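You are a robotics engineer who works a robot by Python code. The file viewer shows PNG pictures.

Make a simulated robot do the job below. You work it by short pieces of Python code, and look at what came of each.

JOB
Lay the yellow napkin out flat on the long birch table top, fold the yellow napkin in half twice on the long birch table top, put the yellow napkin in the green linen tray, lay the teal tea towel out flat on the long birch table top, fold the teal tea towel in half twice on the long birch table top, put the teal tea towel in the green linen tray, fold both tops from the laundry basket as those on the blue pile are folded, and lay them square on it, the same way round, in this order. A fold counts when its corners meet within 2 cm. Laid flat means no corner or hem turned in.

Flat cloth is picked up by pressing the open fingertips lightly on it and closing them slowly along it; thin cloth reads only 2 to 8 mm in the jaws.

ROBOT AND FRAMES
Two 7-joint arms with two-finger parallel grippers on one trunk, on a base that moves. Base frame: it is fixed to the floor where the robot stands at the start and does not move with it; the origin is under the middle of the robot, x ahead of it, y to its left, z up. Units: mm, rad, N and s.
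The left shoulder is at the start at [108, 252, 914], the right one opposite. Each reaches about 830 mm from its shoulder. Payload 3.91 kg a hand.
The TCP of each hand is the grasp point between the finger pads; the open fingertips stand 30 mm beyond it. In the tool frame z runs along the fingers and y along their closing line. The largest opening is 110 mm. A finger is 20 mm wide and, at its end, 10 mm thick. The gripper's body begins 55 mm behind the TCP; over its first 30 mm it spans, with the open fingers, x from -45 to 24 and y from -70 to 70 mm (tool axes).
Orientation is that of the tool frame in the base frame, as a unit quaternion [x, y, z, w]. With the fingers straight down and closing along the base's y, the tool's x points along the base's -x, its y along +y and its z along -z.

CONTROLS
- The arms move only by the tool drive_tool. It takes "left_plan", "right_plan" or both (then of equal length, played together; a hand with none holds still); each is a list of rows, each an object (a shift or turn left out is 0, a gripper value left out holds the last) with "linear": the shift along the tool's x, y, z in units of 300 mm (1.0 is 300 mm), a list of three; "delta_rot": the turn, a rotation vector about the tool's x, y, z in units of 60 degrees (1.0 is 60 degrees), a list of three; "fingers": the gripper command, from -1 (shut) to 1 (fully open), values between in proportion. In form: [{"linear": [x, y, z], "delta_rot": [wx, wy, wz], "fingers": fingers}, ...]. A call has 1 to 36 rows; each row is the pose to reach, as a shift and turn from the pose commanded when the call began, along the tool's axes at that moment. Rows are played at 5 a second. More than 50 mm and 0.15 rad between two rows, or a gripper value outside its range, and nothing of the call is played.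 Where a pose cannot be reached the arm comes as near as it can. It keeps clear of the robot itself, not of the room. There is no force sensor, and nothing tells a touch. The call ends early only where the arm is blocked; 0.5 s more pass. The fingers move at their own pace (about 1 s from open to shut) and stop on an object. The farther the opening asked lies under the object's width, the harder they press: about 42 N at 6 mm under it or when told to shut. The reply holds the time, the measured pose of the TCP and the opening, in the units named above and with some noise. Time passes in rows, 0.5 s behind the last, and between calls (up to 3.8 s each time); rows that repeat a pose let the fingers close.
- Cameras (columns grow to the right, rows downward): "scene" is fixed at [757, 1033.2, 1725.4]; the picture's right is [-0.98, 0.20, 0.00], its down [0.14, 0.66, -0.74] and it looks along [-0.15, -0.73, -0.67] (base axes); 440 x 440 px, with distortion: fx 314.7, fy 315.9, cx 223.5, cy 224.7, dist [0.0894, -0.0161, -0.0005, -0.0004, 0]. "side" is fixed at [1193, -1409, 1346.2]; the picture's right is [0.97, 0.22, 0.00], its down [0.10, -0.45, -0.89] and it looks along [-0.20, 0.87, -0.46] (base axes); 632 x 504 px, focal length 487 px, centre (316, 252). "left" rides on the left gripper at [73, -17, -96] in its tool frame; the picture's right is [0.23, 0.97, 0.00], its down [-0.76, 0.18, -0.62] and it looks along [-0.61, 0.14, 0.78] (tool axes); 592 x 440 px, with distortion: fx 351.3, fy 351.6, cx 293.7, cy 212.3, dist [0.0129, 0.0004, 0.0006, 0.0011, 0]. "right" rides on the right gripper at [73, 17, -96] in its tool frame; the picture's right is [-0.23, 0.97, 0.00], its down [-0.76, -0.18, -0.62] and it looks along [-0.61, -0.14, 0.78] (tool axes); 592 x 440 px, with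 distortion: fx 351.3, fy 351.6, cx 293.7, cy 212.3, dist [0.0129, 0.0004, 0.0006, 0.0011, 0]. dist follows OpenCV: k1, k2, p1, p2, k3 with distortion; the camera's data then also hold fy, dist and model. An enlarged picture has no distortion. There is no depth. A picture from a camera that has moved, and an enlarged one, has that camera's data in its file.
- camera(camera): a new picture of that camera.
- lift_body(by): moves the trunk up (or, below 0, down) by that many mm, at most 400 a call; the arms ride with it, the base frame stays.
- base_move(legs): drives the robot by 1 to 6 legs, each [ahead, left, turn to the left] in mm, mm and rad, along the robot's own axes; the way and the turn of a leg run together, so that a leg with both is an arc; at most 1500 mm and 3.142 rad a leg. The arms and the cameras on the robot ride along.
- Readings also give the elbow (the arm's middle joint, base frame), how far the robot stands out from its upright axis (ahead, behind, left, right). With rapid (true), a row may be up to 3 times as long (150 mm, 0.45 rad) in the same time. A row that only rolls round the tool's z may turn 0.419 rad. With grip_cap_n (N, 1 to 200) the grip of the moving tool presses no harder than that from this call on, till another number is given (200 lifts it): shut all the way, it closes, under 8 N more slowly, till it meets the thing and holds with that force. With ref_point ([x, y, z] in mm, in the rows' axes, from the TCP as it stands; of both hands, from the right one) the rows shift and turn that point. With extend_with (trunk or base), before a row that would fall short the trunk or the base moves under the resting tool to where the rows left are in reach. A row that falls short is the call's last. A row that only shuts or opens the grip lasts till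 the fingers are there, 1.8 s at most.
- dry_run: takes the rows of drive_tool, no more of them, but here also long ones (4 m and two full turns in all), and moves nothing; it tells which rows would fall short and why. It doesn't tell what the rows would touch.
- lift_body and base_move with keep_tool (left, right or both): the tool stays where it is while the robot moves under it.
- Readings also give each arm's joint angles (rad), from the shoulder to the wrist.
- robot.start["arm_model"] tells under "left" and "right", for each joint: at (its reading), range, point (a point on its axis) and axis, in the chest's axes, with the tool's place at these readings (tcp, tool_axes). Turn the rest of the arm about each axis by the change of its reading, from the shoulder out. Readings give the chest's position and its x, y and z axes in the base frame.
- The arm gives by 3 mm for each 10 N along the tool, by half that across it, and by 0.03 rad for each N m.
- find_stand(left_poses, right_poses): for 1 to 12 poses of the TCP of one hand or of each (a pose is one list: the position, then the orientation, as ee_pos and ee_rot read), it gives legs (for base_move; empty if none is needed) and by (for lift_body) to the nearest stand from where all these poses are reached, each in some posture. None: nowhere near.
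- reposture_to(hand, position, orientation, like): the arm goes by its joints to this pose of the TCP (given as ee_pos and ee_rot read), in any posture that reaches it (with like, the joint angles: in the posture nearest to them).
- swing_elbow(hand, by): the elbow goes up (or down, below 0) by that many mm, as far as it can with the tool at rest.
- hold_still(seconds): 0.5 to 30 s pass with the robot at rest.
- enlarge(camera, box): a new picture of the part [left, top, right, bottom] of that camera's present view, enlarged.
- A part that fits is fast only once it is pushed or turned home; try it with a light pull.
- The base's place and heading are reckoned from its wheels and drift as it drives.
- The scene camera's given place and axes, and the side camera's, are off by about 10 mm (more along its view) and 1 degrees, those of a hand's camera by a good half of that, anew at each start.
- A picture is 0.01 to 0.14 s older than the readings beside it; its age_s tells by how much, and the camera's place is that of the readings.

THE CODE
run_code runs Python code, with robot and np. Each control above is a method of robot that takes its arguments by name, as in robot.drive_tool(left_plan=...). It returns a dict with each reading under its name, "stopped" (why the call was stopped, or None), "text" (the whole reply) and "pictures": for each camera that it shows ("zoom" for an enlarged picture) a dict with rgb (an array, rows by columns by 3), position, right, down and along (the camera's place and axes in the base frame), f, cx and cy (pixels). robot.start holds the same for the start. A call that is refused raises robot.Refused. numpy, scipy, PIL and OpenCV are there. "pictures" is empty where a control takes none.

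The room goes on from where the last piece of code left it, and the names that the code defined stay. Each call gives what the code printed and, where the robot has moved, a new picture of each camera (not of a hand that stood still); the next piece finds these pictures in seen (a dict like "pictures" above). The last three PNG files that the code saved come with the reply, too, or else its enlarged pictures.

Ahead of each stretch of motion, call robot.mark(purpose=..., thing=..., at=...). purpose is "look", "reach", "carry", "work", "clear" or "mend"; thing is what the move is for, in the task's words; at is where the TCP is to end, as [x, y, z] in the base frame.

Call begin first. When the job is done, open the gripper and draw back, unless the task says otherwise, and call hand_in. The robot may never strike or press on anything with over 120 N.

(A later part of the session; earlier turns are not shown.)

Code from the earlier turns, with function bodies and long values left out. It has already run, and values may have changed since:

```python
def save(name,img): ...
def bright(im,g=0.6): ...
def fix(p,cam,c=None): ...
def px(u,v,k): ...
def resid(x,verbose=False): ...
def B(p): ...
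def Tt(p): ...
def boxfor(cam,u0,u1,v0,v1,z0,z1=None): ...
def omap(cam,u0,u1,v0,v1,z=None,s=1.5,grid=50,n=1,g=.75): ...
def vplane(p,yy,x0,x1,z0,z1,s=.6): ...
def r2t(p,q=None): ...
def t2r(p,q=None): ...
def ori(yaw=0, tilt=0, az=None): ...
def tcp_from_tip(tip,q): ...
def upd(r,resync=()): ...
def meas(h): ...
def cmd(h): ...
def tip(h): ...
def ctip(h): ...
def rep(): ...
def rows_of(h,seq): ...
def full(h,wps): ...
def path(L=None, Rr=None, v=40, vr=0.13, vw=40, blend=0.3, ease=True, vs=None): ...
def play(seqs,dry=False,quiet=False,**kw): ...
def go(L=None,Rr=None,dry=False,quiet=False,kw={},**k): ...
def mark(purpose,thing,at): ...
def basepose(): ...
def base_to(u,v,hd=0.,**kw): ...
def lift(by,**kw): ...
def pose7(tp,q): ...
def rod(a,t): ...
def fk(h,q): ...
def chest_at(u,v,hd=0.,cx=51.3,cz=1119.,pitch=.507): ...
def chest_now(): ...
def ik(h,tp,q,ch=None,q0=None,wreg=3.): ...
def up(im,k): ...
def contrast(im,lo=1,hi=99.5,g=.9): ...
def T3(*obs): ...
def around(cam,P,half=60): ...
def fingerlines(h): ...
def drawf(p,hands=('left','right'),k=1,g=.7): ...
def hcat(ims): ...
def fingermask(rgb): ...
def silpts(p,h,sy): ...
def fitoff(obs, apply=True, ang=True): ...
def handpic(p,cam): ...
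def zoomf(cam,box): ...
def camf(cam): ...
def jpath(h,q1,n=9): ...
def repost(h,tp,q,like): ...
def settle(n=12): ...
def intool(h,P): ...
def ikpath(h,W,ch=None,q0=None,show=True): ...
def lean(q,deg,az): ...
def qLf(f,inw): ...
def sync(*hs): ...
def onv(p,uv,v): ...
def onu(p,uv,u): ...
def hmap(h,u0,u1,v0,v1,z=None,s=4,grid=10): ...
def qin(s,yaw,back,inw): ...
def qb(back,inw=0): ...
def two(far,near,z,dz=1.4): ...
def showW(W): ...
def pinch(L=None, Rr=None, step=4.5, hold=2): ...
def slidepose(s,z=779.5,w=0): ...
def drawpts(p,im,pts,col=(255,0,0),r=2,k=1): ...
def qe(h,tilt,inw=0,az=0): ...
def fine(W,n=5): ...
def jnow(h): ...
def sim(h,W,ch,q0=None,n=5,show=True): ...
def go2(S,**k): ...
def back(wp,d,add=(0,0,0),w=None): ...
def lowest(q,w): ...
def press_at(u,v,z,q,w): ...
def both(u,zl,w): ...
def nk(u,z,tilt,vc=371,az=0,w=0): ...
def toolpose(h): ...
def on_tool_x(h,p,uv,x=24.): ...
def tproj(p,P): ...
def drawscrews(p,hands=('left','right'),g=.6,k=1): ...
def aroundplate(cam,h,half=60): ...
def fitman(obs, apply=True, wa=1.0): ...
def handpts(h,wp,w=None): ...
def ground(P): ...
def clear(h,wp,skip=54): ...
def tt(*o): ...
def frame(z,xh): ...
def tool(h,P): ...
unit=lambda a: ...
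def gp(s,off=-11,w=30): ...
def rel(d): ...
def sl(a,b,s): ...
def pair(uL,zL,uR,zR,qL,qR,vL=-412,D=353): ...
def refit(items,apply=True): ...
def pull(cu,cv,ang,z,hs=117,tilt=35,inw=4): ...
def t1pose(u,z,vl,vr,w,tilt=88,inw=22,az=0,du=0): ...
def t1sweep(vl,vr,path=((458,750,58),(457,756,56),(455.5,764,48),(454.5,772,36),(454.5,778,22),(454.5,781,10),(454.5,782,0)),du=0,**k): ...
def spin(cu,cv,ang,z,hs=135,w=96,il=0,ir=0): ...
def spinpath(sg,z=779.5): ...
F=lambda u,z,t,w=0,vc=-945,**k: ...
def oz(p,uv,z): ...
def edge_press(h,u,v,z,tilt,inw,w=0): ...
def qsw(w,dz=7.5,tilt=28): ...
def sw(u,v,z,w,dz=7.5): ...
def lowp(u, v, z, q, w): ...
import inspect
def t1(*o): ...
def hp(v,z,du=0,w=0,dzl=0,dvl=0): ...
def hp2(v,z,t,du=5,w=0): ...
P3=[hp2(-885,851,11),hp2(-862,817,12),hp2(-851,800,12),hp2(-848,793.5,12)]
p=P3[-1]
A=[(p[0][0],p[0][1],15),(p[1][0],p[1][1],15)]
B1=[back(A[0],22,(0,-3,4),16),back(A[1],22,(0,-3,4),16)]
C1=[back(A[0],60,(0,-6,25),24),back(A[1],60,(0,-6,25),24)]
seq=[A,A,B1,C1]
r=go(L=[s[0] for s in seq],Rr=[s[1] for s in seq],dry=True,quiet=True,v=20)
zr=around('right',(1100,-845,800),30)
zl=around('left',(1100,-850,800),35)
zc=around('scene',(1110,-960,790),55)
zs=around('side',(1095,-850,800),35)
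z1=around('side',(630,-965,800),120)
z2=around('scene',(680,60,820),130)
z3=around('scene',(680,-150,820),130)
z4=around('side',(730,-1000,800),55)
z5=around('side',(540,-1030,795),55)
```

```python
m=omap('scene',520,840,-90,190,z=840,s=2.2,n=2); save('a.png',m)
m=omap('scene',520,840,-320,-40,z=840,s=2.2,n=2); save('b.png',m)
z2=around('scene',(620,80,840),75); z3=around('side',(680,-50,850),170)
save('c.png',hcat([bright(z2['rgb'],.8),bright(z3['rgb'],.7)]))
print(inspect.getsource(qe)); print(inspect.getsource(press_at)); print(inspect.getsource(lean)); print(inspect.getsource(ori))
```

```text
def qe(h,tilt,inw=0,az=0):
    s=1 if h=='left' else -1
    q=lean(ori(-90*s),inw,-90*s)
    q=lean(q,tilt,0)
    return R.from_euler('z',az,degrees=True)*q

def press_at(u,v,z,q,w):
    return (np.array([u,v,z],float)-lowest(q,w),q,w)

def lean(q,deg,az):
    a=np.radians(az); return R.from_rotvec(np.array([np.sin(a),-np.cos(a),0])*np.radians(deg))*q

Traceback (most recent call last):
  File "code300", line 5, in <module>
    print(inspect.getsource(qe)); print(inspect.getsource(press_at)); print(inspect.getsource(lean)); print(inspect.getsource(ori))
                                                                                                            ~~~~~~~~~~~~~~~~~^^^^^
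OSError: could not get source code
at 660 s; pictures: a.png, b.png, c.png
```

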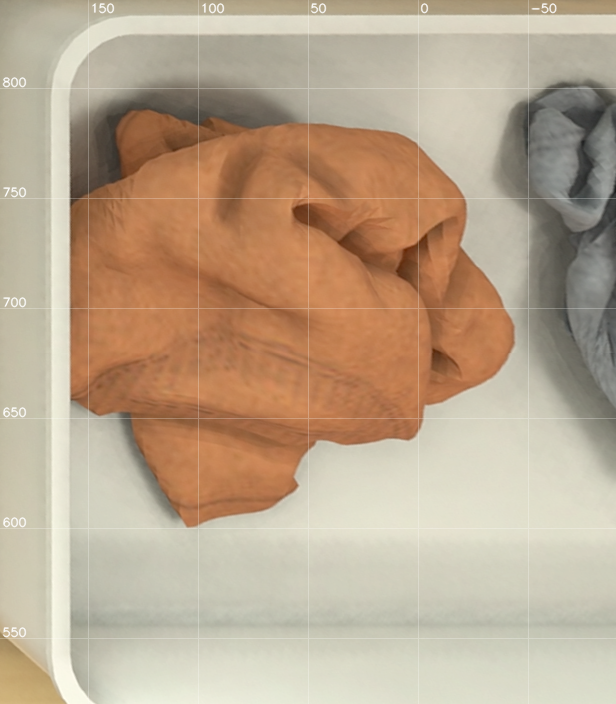

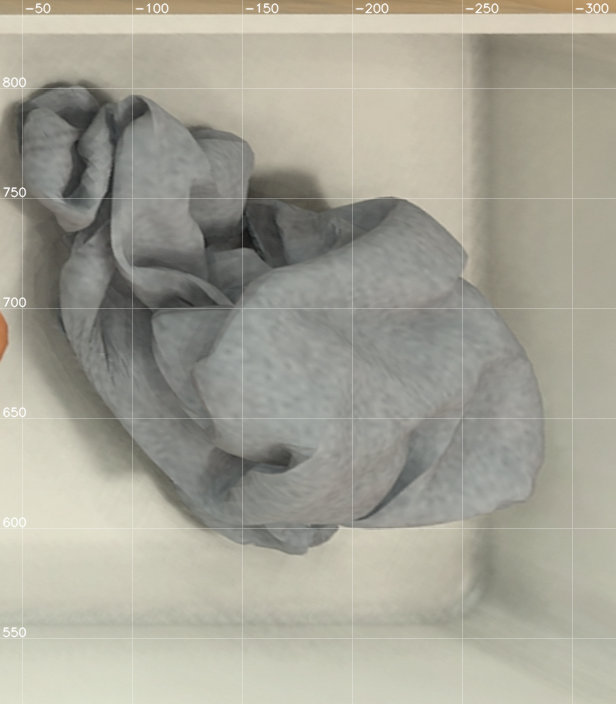

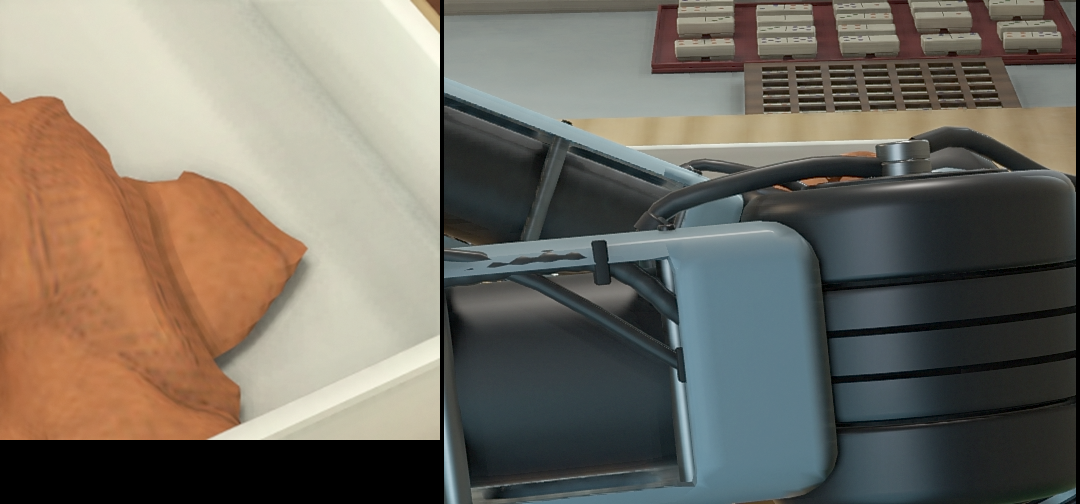

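```python
mark('reach','orange top',(600,70,1000))
b,_=basepose()
qL=qe('left',25,12); qR=qe('right',25,12)
L=[((800,-760,915),sl(toolpose('left')[1],qL,.5),40),((b[0]+420,b[1]+115,925),qL,55)]
Rr=[((920,-900,925),sl(toolpose('right')[1],qR,.5),40),((b[0]+420,b[1]-115,925),qR,55)]
r=go(L=L,Rr=Rr,dry=True,quiet=True)
for w in L: print(clear('left',w))
for w in Rr: print(clear('right',w))
```

```text
dry 15 rows: every row is in reach
(124.3, 144.6, array([ 758., -774.,  925.]))
(127.0, 146.6, array([ 696., -671.,  927.]))
(129.8, 148.2, array([ 814., -921.,  974.]))
(95.3, 114.9, array([ 696., -931.,  927.]))
at 660 s; pictures: scene, side
```

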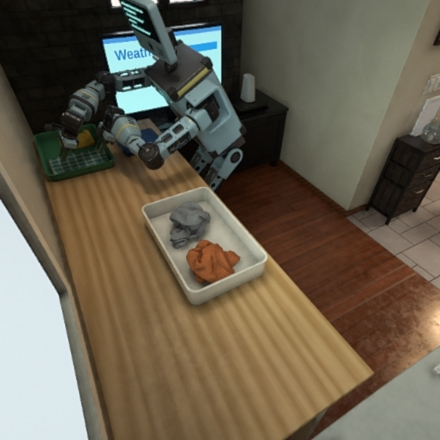

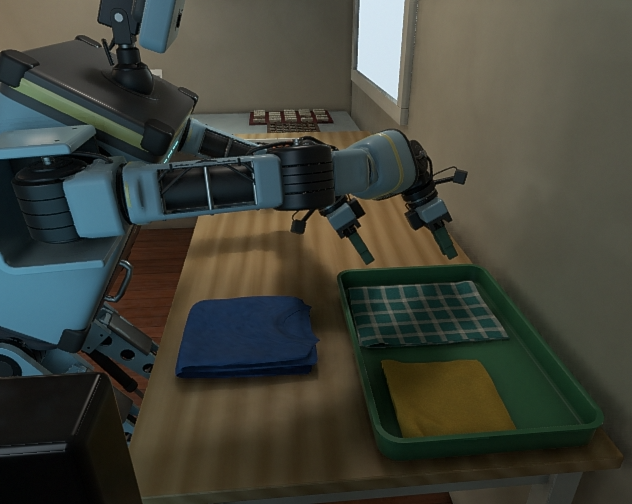

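```python
go(L=L,Rr=Rr)
pr=camf('right'); PILE_R=pr
save('a.png',up(bright(pr['rgb']),2))
m=omap('side',480,790,-1090,-840,z=806,s=2.5); save('b.png',m)
```

```text
l tip [ 744.5 -687.8  923.1] err [-0.2 -1.6 -2. ] 0.005 w 54.8 j [ 1.89  0.79 -1.32  2.45  1.12 -1.55 -0.01] el [ 645. -335. 1064.]
r tip [ 744.9 -916.4  924.8] err [ 0.1 -0.5 -0.3] 0.007 w 54.6 j [ 2.15  0.79 -1.59  2.44  1.17 -1.38  0.09] el [  648. -1272.  1121.]
at 664 s; pictures: scene, right, left, side, a.png, b.png
```

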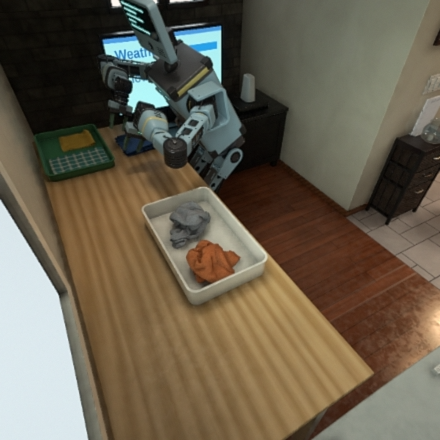

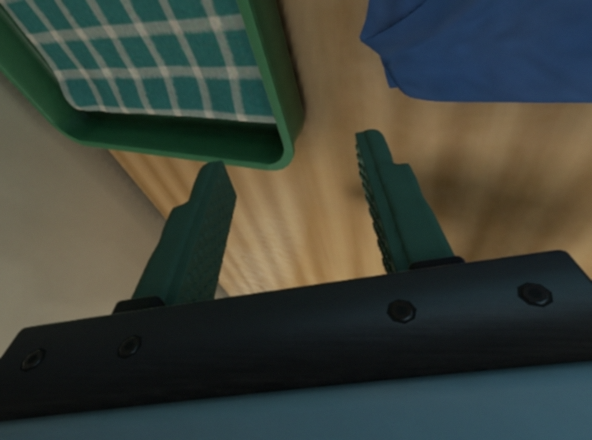

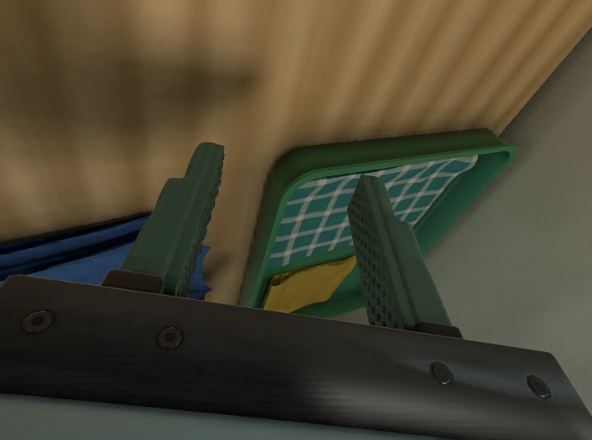

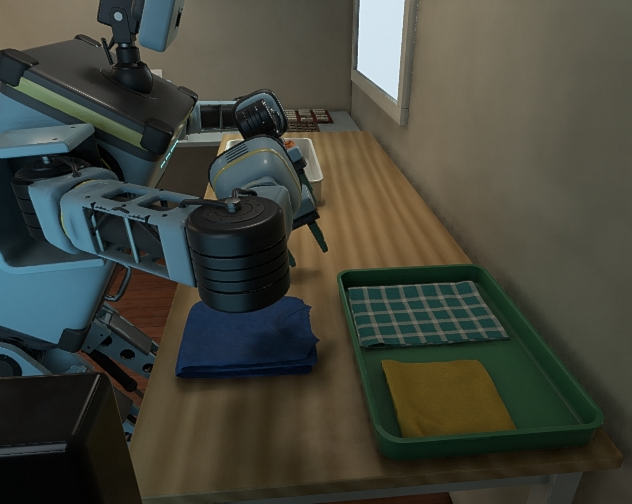

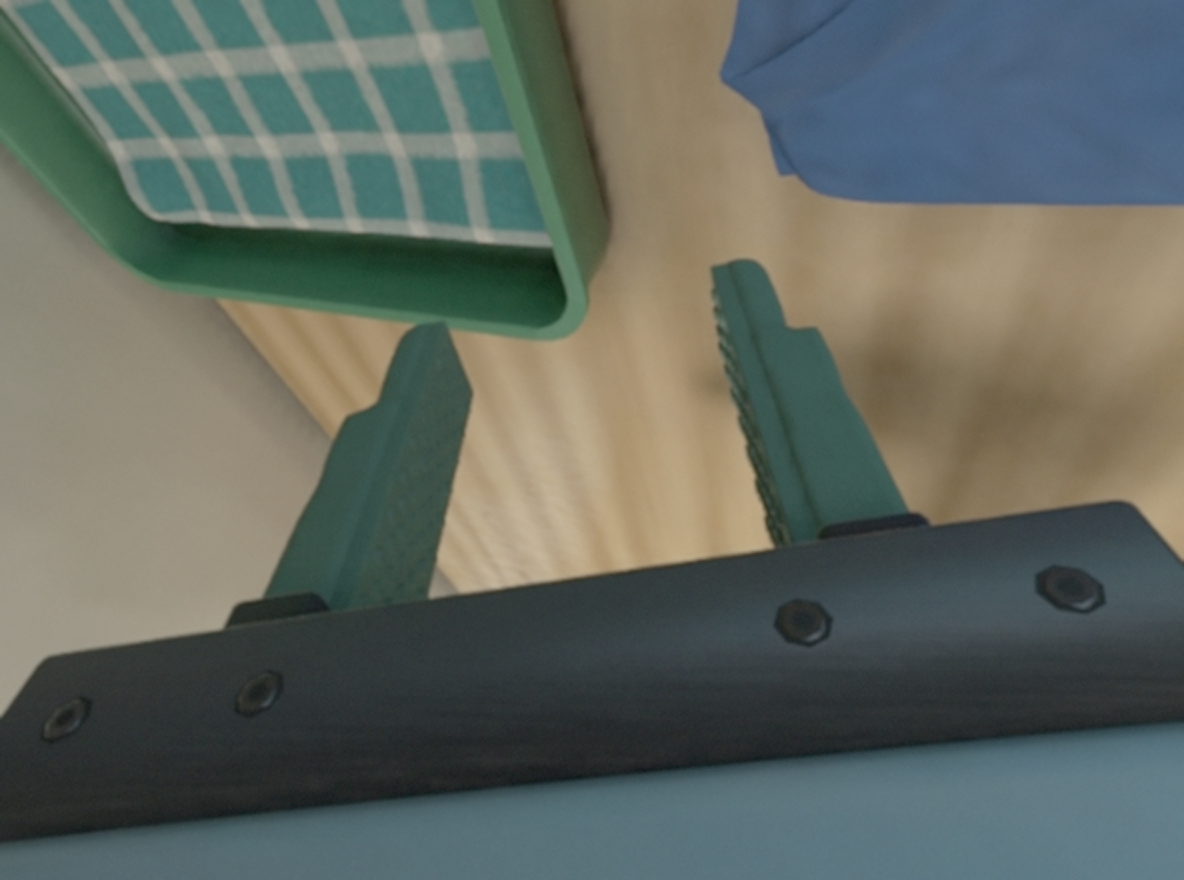

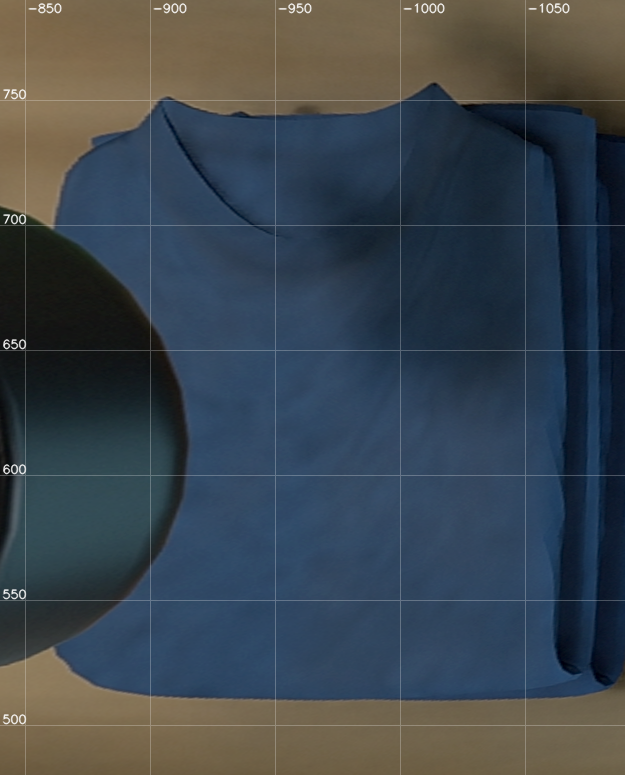

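```python
lift(85)
base_to(170,70,0.0)
sync('left','right'); rep(); print(chest_now()[0])
za=aroundplate('side','left',70); zb=aroundplate('scene','right',40); zc=aroundplate('scene','left',40)
save('a.png',hcat([bright(za['rgb']),bright(zb['rgb'])])); 
l=camf('left'); r_=camf('right'); save('b.png',hcat([bright(l['rgb']),bright(r_['rgb'])]))
```

```text
lift None [578.9, -645.1, 1202.6] [[0.8972, 0.277, -0.3439], [-0.295, 0.9555, 0.0001], [0.3286, 0.1014, 0.939]] [-453.0, 61.0] [457.0, 280.0, 528.0, 528.0]
base (array([172.37380767,  74.20004559]), np.float64(-0.001499106613515211)) None
l tip [ 595.3  190.7 1008. ] err [0. 0. 0.] 0.000 w 54.8 j [ 1.52  0.73 -1.11  2.37  1.06 -1.66 -0.16] el [ 471.  527. 1100.]
r tip [ 594.3  -35.3 1009.8] err [0. 0. 0.] 0.000 w 54.6 j [ 1.64  0.74 -1.24  2.36  1.09 -1.58 -0.09] el [ 474. -380. 1131.]
[ 200.3649512    75.70864887 1202.8       ]
at 674 s; pictures: scene, right, left, side, a.png, b.png
```

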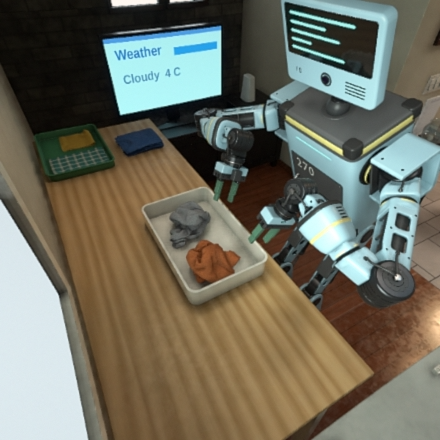

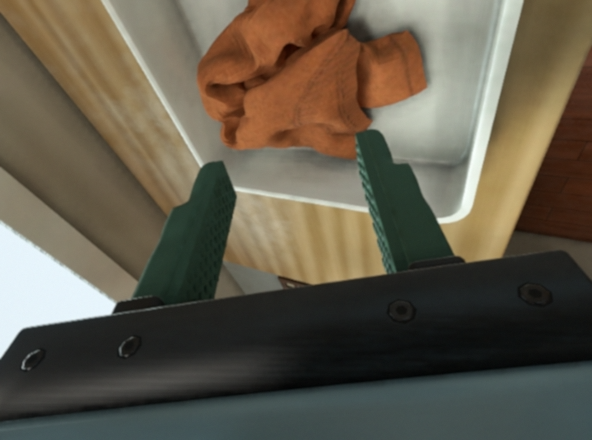

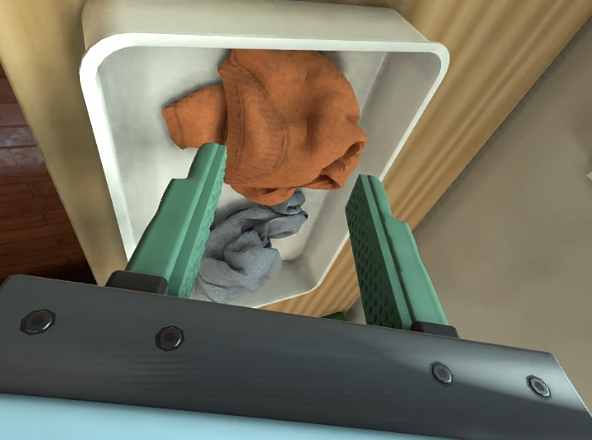

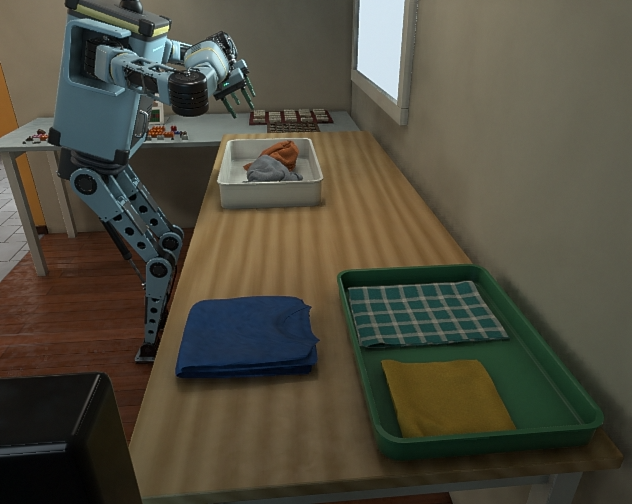

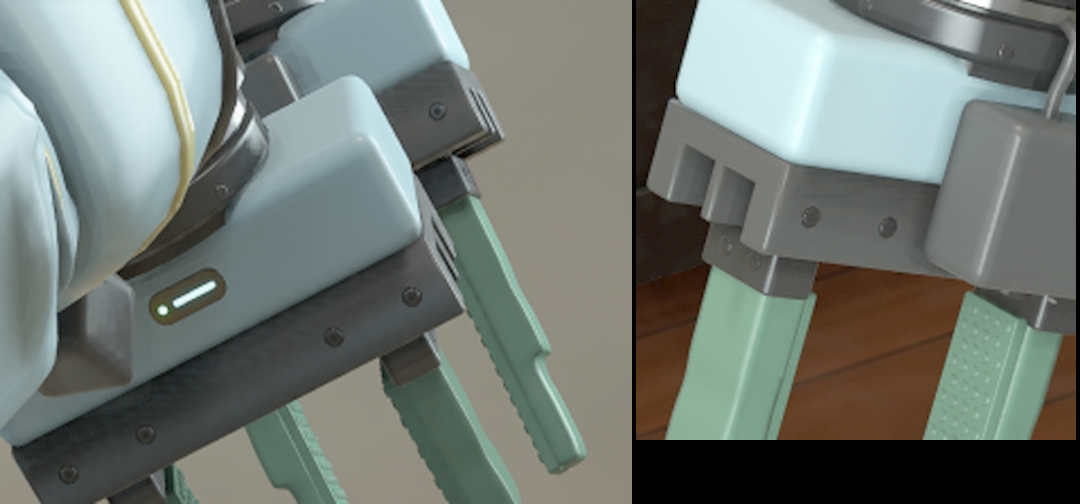

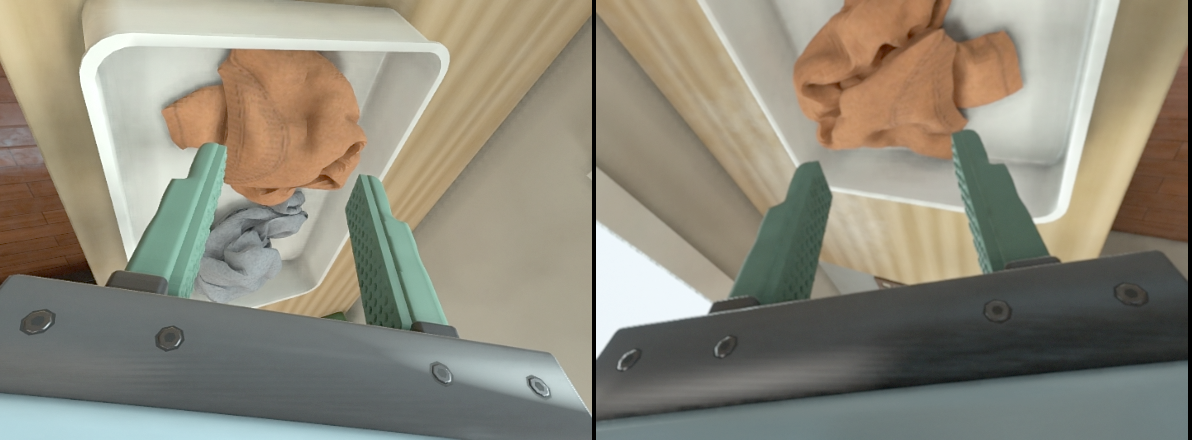

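```python
zl=zoomf('left',[150,30,380,201]); zr=zoomf('right',[250,0,470,164])
save('a.png',up(bright(zl['rgb'],.9),2)); save('b.png',up(bright(zr['rgb'],.9),2)); save('c.png',bright(zc['rgb']))
```

```text
at 674 s; pictures: a.png, b.png, c.png
```

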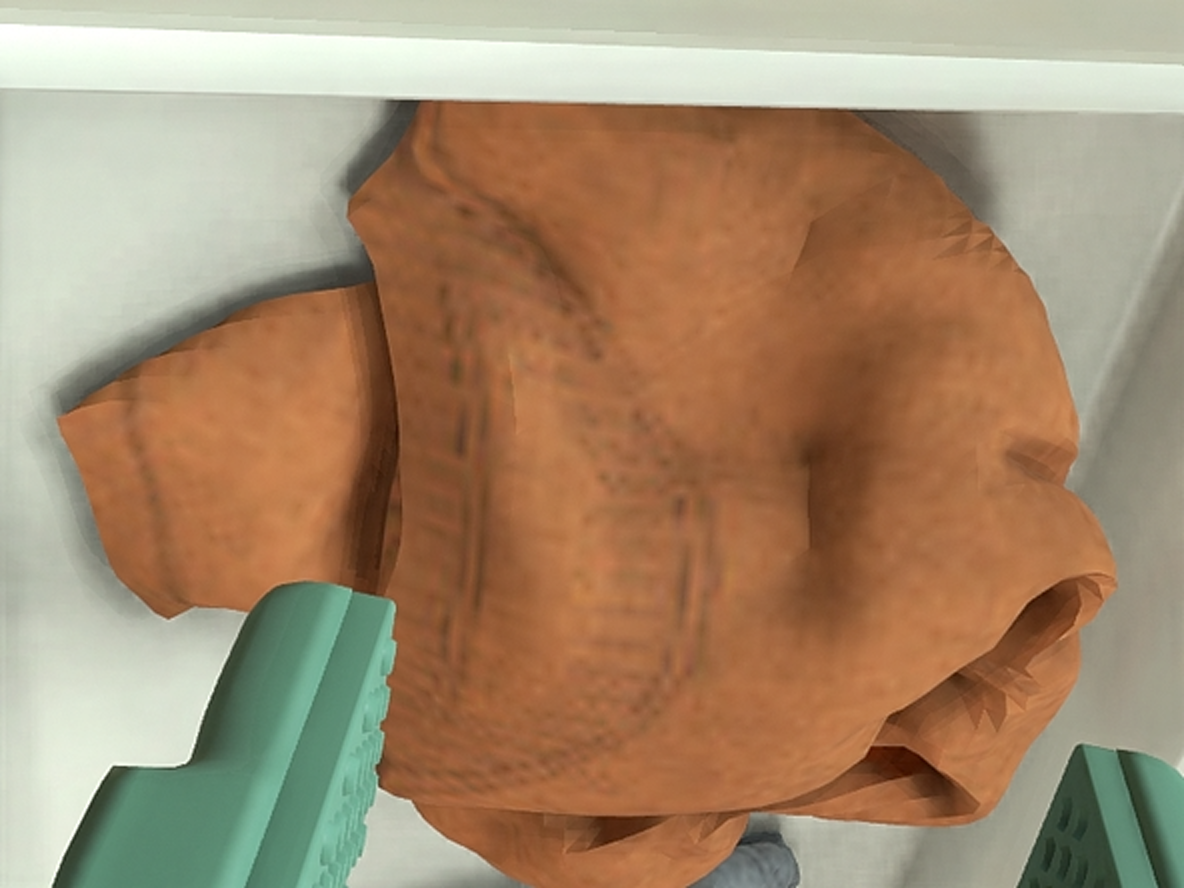

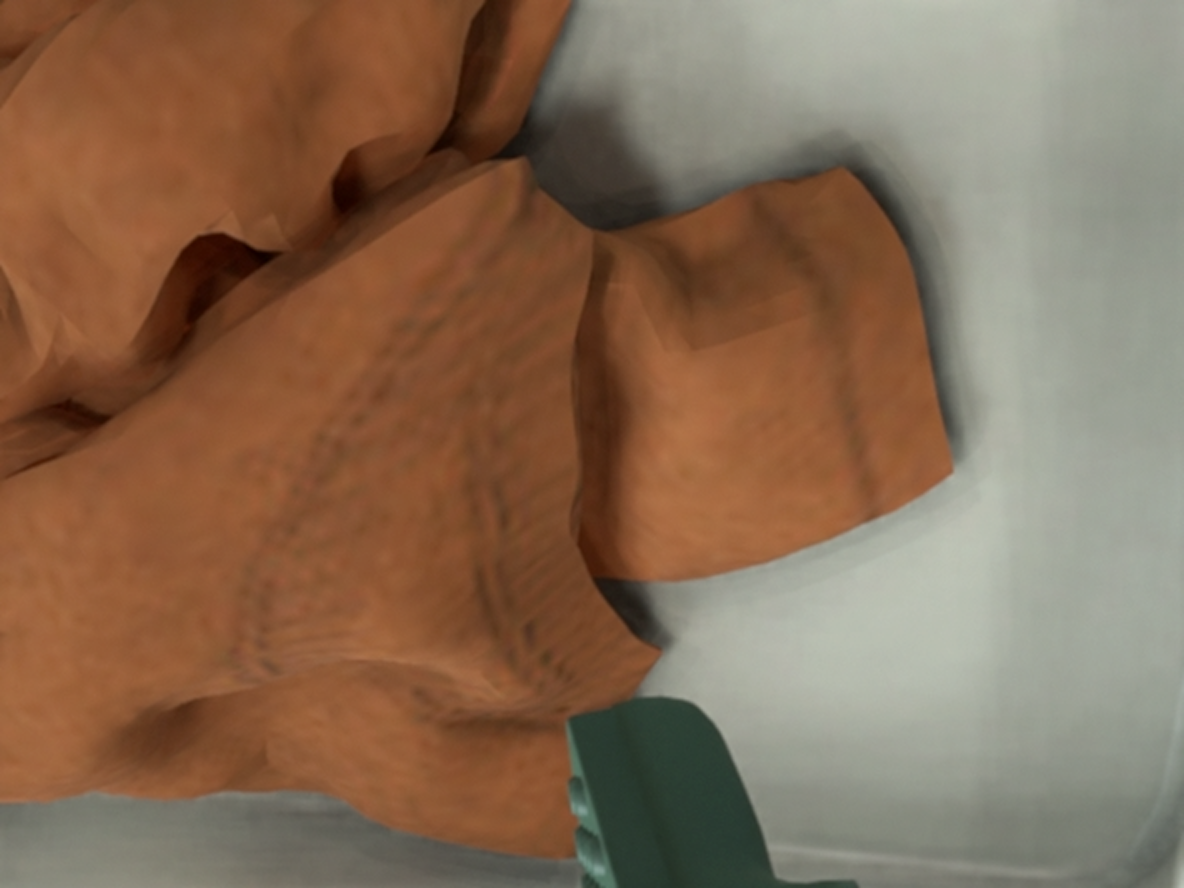

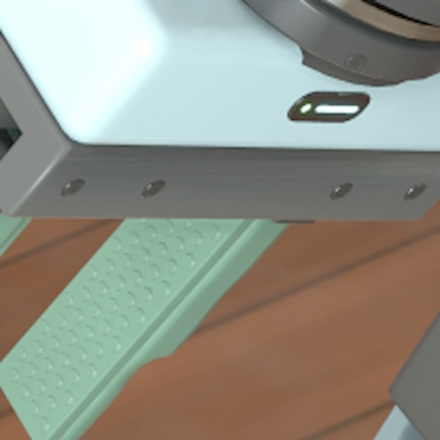

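```python
refit([(za,'right',[(68,473),(145,434),(333,337),(411,296)]),(zc,'left',[(73,187),(153,188),(341,190),(415,191)])]); sync('left','right'); rep()
zl=zoomf('left',[150,30,380,201]); zr=zoomf('right',[250,0,470,164]); zs=around('scene',(660,75,830),85); zd=around('side',(680,70,840),110)
save('a.png',up(bright(zs['rgb'],.9),2)); save('b.png',up(bright(zd['rgb'],.8),2))
print('P',tt((zl,350,212),(zr,660,652)),'cuff',tt((zl,60,415),(zr,952,472)),tt((zl,168,617),(zr,843,168)))
print('front band',tt((zl,690,480),(zr,250,660)))
```

```text
right [3 2 1 0] [ 23. -13.]
left [3 2 1 0] [-3. 10.]
du,dv,da*400,dz [4.3 1.5 1.3 1.6] res [-0.7  0.8 -0.4  0.5  0.4  0.   0.6  0.1 -0.7  0.  -0.3  0.   0.4  0.1
  0.6  0.1  0.4  1.6]
{'d': array([ -1.43048869, -18.46015296,   0.        ]), 'a': np.float64(0.02027011255995448)} (array([176.68707508,  75.69161666]), np.float64(0.001770112559954462))
l tip [ 599.2  193.6 1008. ] err [0. 0. 0.] 0.000 w 54.8 j [ 1.52  0.73 -1.11  2.37  1.06 -1.66 -0.16] el [ 474.  529. 1100.]
r tip [ 598.9  -32.4 1009.8] err [0. 0. 0.] 0.000 w 54.6 j [ 1.64  0.74 -1.24  2.36  1.09 -1.58 -0.09] el [ 480. -377. 1131.]
P (array([629.9, 114.1, 792. ]), array([1.8, 1.8])) cuff (array([576.2,  71.6, 791.3]), array([1.9, 1.9])) (array([595.5,  17.8, 791.4]), array([1.7, 1.7]))
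front band (array([691.6,  83.2, 838.3]), array([2., 2.]))
at 674 s; pictures: a.png, b.png
```

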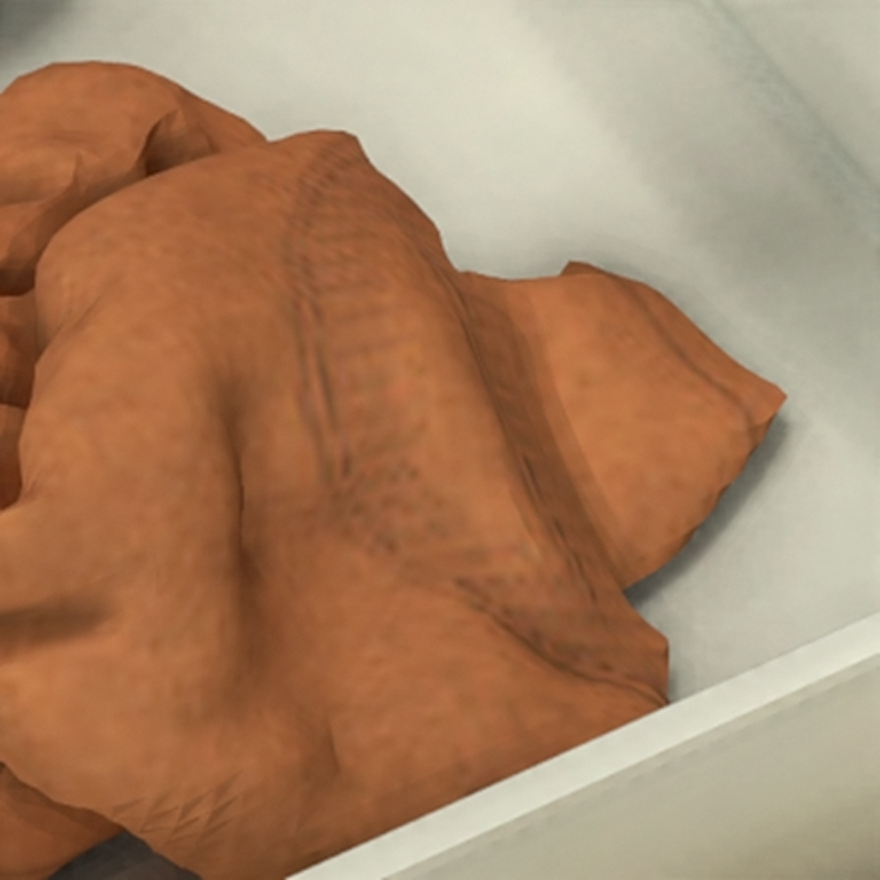

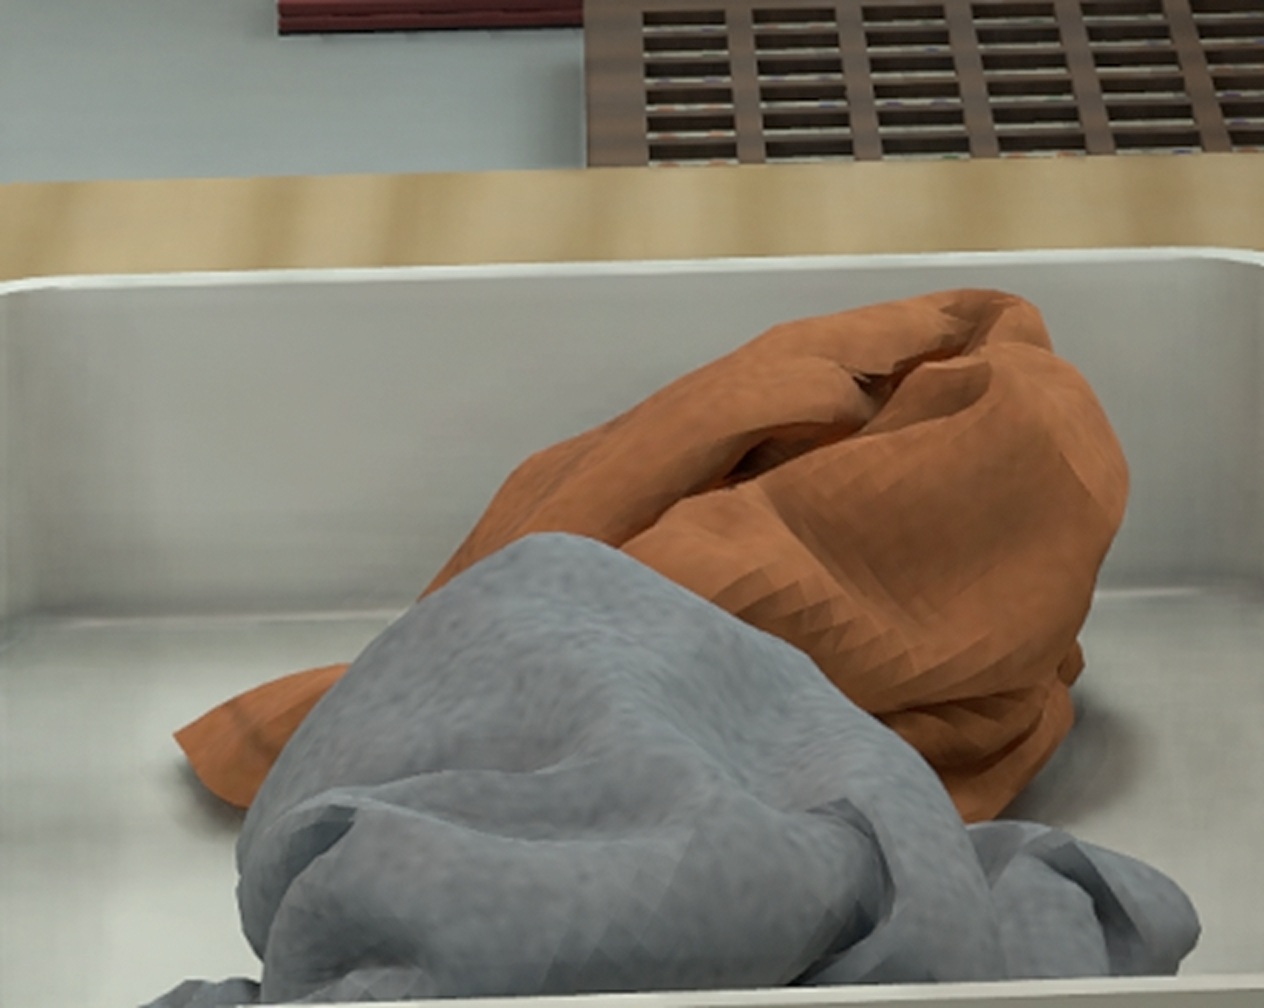

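```python
print('P',tt((zl,350,212),(zr,660,652),(zs,668,640)))
print('Q',tt((zr,523,158),(zs,357,138)),tt((zl,382,785),(zr,523,158),(zs,357,138)))
print('bend',tt((zr,595,232),(zs,440,240)))
print('P seam',tt((zl,415,135),(zs,668,703)))
print('band',tt((zl,690,480),(zr,250,660),(zs,335,490)))
zr2=zoomf('right',[200,60,420,223]); save('a.png',up(bright(zr2['rgb'],.9),2))
zq=around('right',(655,15,825),40); zq2=around('scene',(655,15,825),40); zq3=around('left',(655,15,825),45); save('b.png',hcat([bright(zq['rgb'],.8),bright(zq2['rgb'],.8)])); save('c.png',bright(zq3['rgb'],.8))
```

```text
P (array([630. , 113.7, 792.3]), array([1.7, 2. , 0.7]))
Q (array([633.6,  -4.4, 828. ]), array([1.2, 1.2])) (array([634.5,  -4.1, 828.6]), array([1.6, 2. , 0.5]))
bend (array([627.1,  15.5, 813.1]), array([0.4, 0.4]))
P seam (array([640.9, 131.5, 798.6]), array([1., 1.]))
band (array([689.9,  83.4, 839.8]), array([1.7, 3.1, 2.1]))
at 674 s; pictures: a.png, b.png, c.png
```

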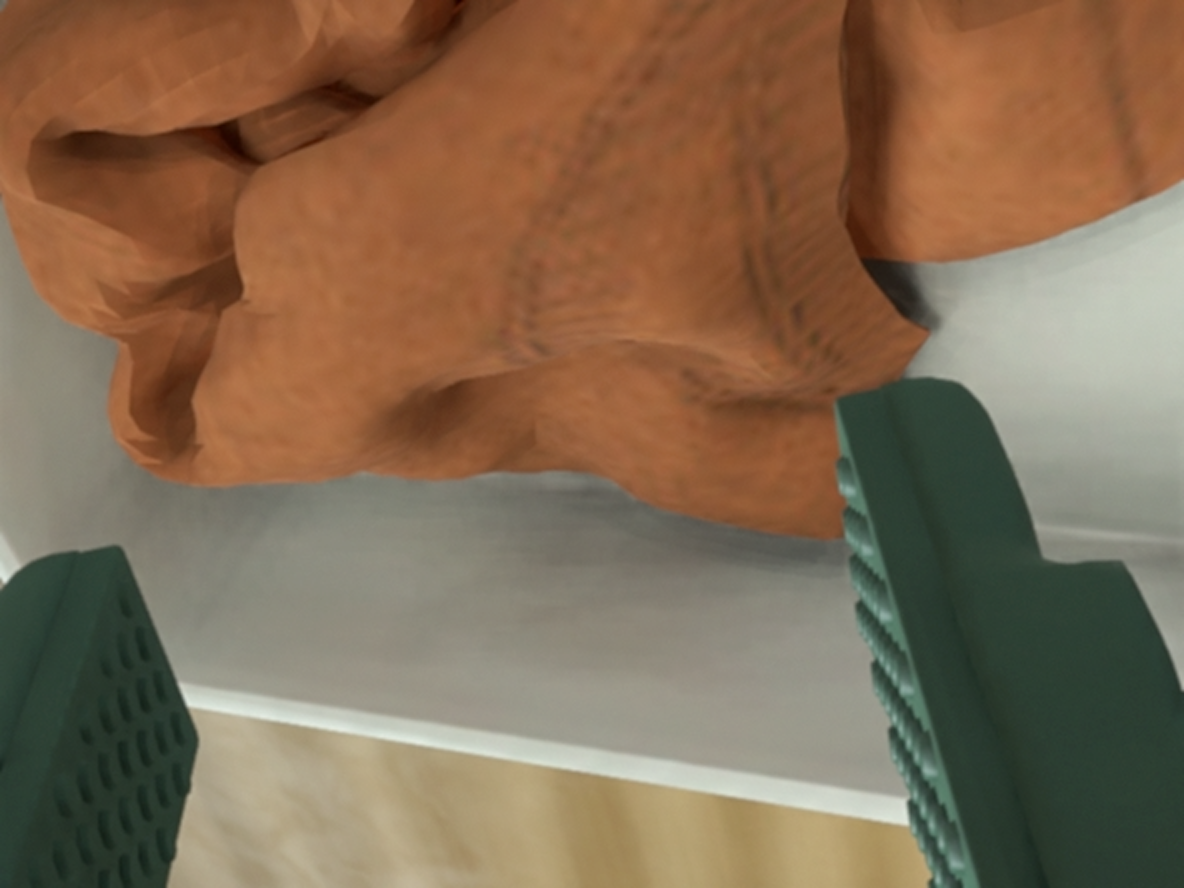

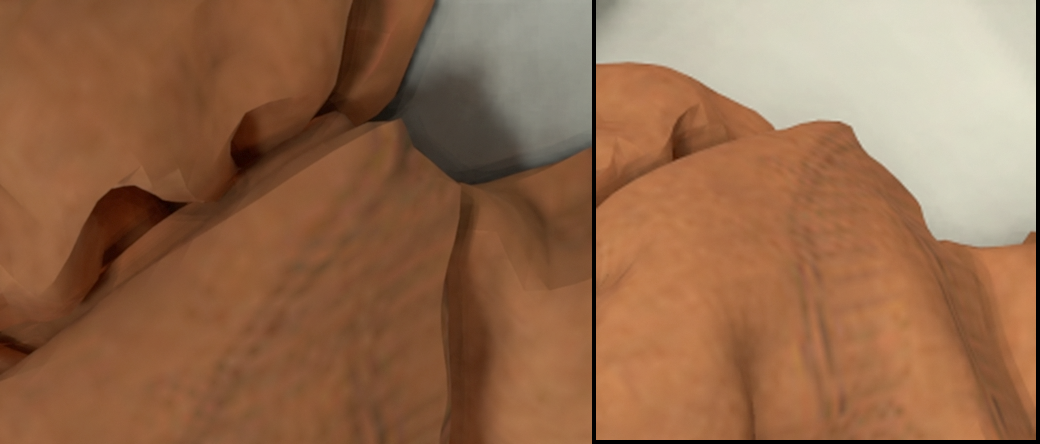

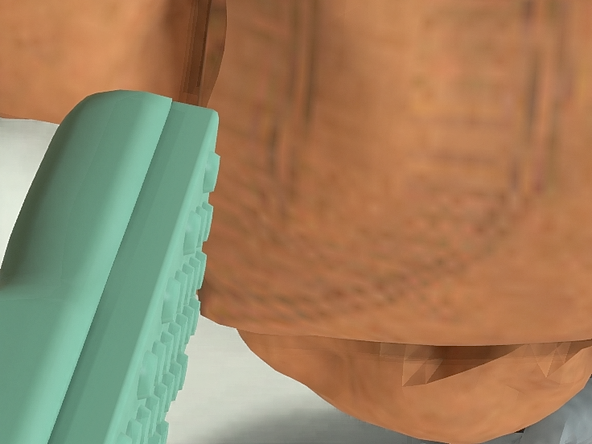

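```python
qG=lean(ori(258),12,0)
print(qG.apply([1,0,0]),qG.apply([0,1,0]),qG.apply([0,0,1]))
Rr=[((615,40,990),lean(ori(170),20,0),50),((632,125,915),lean(ori(245),14,0),46),((642,138,860),qG,46)]
L=[((575,290,1010),qe('left',30,15),55),((560,360,1010),qe('left',35,25),55),((560,370,1000),qe('left',35,28),55)]
r=go(L=L,Rr=Rr,dry=True,quiet=True)
e,res=sim('right',[(tip('right'),toolpose('right')[1])]+[(w[0],w[1]) for w in Rr]+[((645,138,790),qG)],chest_now())
print(clear('right',Rr[-1]),clear('right',((645,138,792),qG,46)))
```

```text
[0.20336832 0.9781476  0.04322727] [ 0.95677273 -0.20791169  0.20336832] [ 2.07911691e-01 -1.38777878e-17 -9.78147601e-01]
dry 24 rows: left hand would fall short: row 9, 10, 11, 12, 13, 14, 15, 16, 17, 18, 19, 20, 21, 22 (row 9: joint 4 at its end (1 is at the shoulder); short by 4.0 mm and 0.0 rad; another posture of the arm reaches the last pose; with extend_with the robot looks for a place from which the rows are in reach)
r [ 599.  -32. 1010.] [ 1.64  0.73 -1.24  2.36  1.09 -1.59 -0.09] 0.0 [ 481. -377. 1132.]
r [615.  40. 990.] [ 1.7   0.35 -1.34  2.06  1.09 -1.82 -1.38] 0.0 [ 539. -262. 1131.]
r [632. 125. 915.] [ 1.65  0.11 -1.48  1.69  1.06 -1.66 -2.74] 0.0 [ 545. -181. 1108.]
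r [642. 138. 860.] [ 1.73  0.05 -1.72  1.54  1.17 -1.4  -2.95] 0.0 [ 550. -162. 1129.]
r [645. 138. 790.] [ 1.68  0.01 -1.86  1.42  1.14 -1.24 -2.95] 0.0 [ 544. -148. 1107.]
(66.9, 63.2, array([559., 159., 929.])) (-1.1, -4.8, array([562., 159., 861.]))
at 674 s; pictures: scene, side
```

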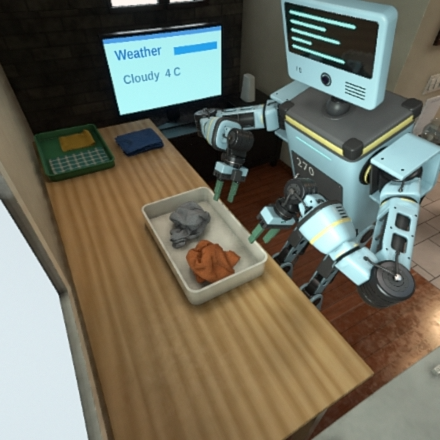

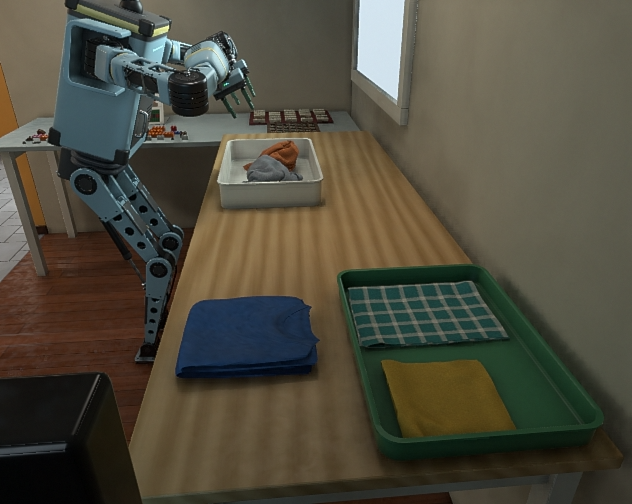

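```python
qG=lean(lean(ori(247),10,90),3,0)
Rr=[((615,40,990),lean(ori(165),18,0),50),((632,120,920),lean(ori(235),10,45),46),((642,136,865),qG,46)]
L=[((620,280,1010),qe('left',28,15),55),((635,335,1010),qe('left',28,22),55),((635,340,1005),qe('left',28,24),55)]
r=go(L=L,Rr=Rr,dry=True,quiet=True)
e,res=sim('right',[(tip('right'),toolpose('right')[1])]+[(w[0],w[1]) for w in Rr]+[((645,138,790),qG)],chest_now())
print(clear('right',Rr[-1]),clear('right',((645,138,792),qG,46)))
```

```text
dry 23 rows: every row is in reach
r [ 599.  -32. 1010.] [ 1.64  0.73 -1.24  2.36  1.09 -1.59 -0.09] 0.0 [ 481. -377. 1132.]
r [615.  40. 990.] [ 1.7   0.35 -1.34  2.03  1.13 -1.81 -1.31] 0.0 [ 540. -261. 1132.]
r [632. 120. 920.] [ 1.65  0.19 -1.43  1.69  1.2  -1.55 -2.64] 0.0 [ 544. -208. 1110.]
r [642. 136. 865.] [ 1.59  0.15 -1.5   1.53  1.23 -1.39 -2.95] 0.0 [ 539. -197. 1090.]
r [645. 138. 790.] [ 1.65  0.1  -1.8   1.4   1.32 -1.1  -2.95] 0.0 [ 543. -180. 1100.]
(76.6, 86.7, array([579., 162., 953.])) (-71.6, 13.7, array([582., 164., 880.]))
at 674 s; pictures: scene, side
```

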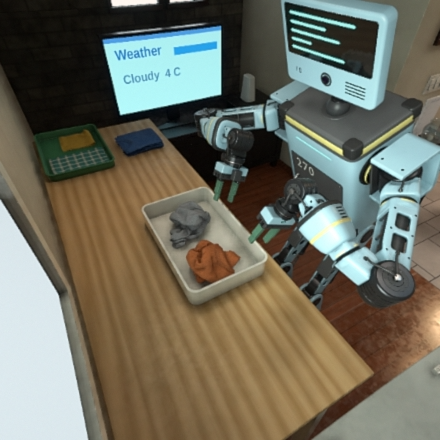

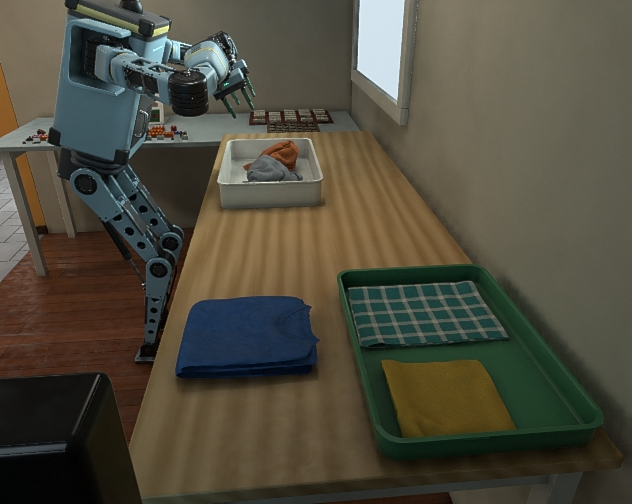

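```python
mark('reach','orange top',(648,135,820))
qG=lean(lean(ori(242),9,90),3,0)
Rr=[((615,40,990),lean(ori(160),18,0),50),((634,118,920),lean(ori(230),10,45),46),((644,132,868),qG,46)]
r=go(L=L,Rr=Rr,dry=True,quiet=True)
if 'every row' in r['text']: go(L=L,Rr=Rr)
zr=around('right',(650,135,797),55); zl=around('left',(650,125,800),70)
save('a.png',up(bright(zr['rgb'],.9),2)); save('b.png',bright(zl['rgb'],.9))
```

```text
dry 22 rows: every row is in reach
l tip [ 633.9  340.3 1006.1] err [-1.2  0.4  1. ] 0.005 w 54.8 j [ 1.29  1.31 -0.91  2.25  1.4  -1.07 -0.78] el [ 321.  648. 1148.]
r tip [647.  131.6 868.4] err [ 3.1 -0.5  0.4] 0.004 w 46.4 j [ 1.71  0.16 -1.63  1.52  1.35 -1.3  -2.85] el [ 548. -197. 1124.]
at 679 s; pictures: scene, right, left, side, a.png, b.png
```

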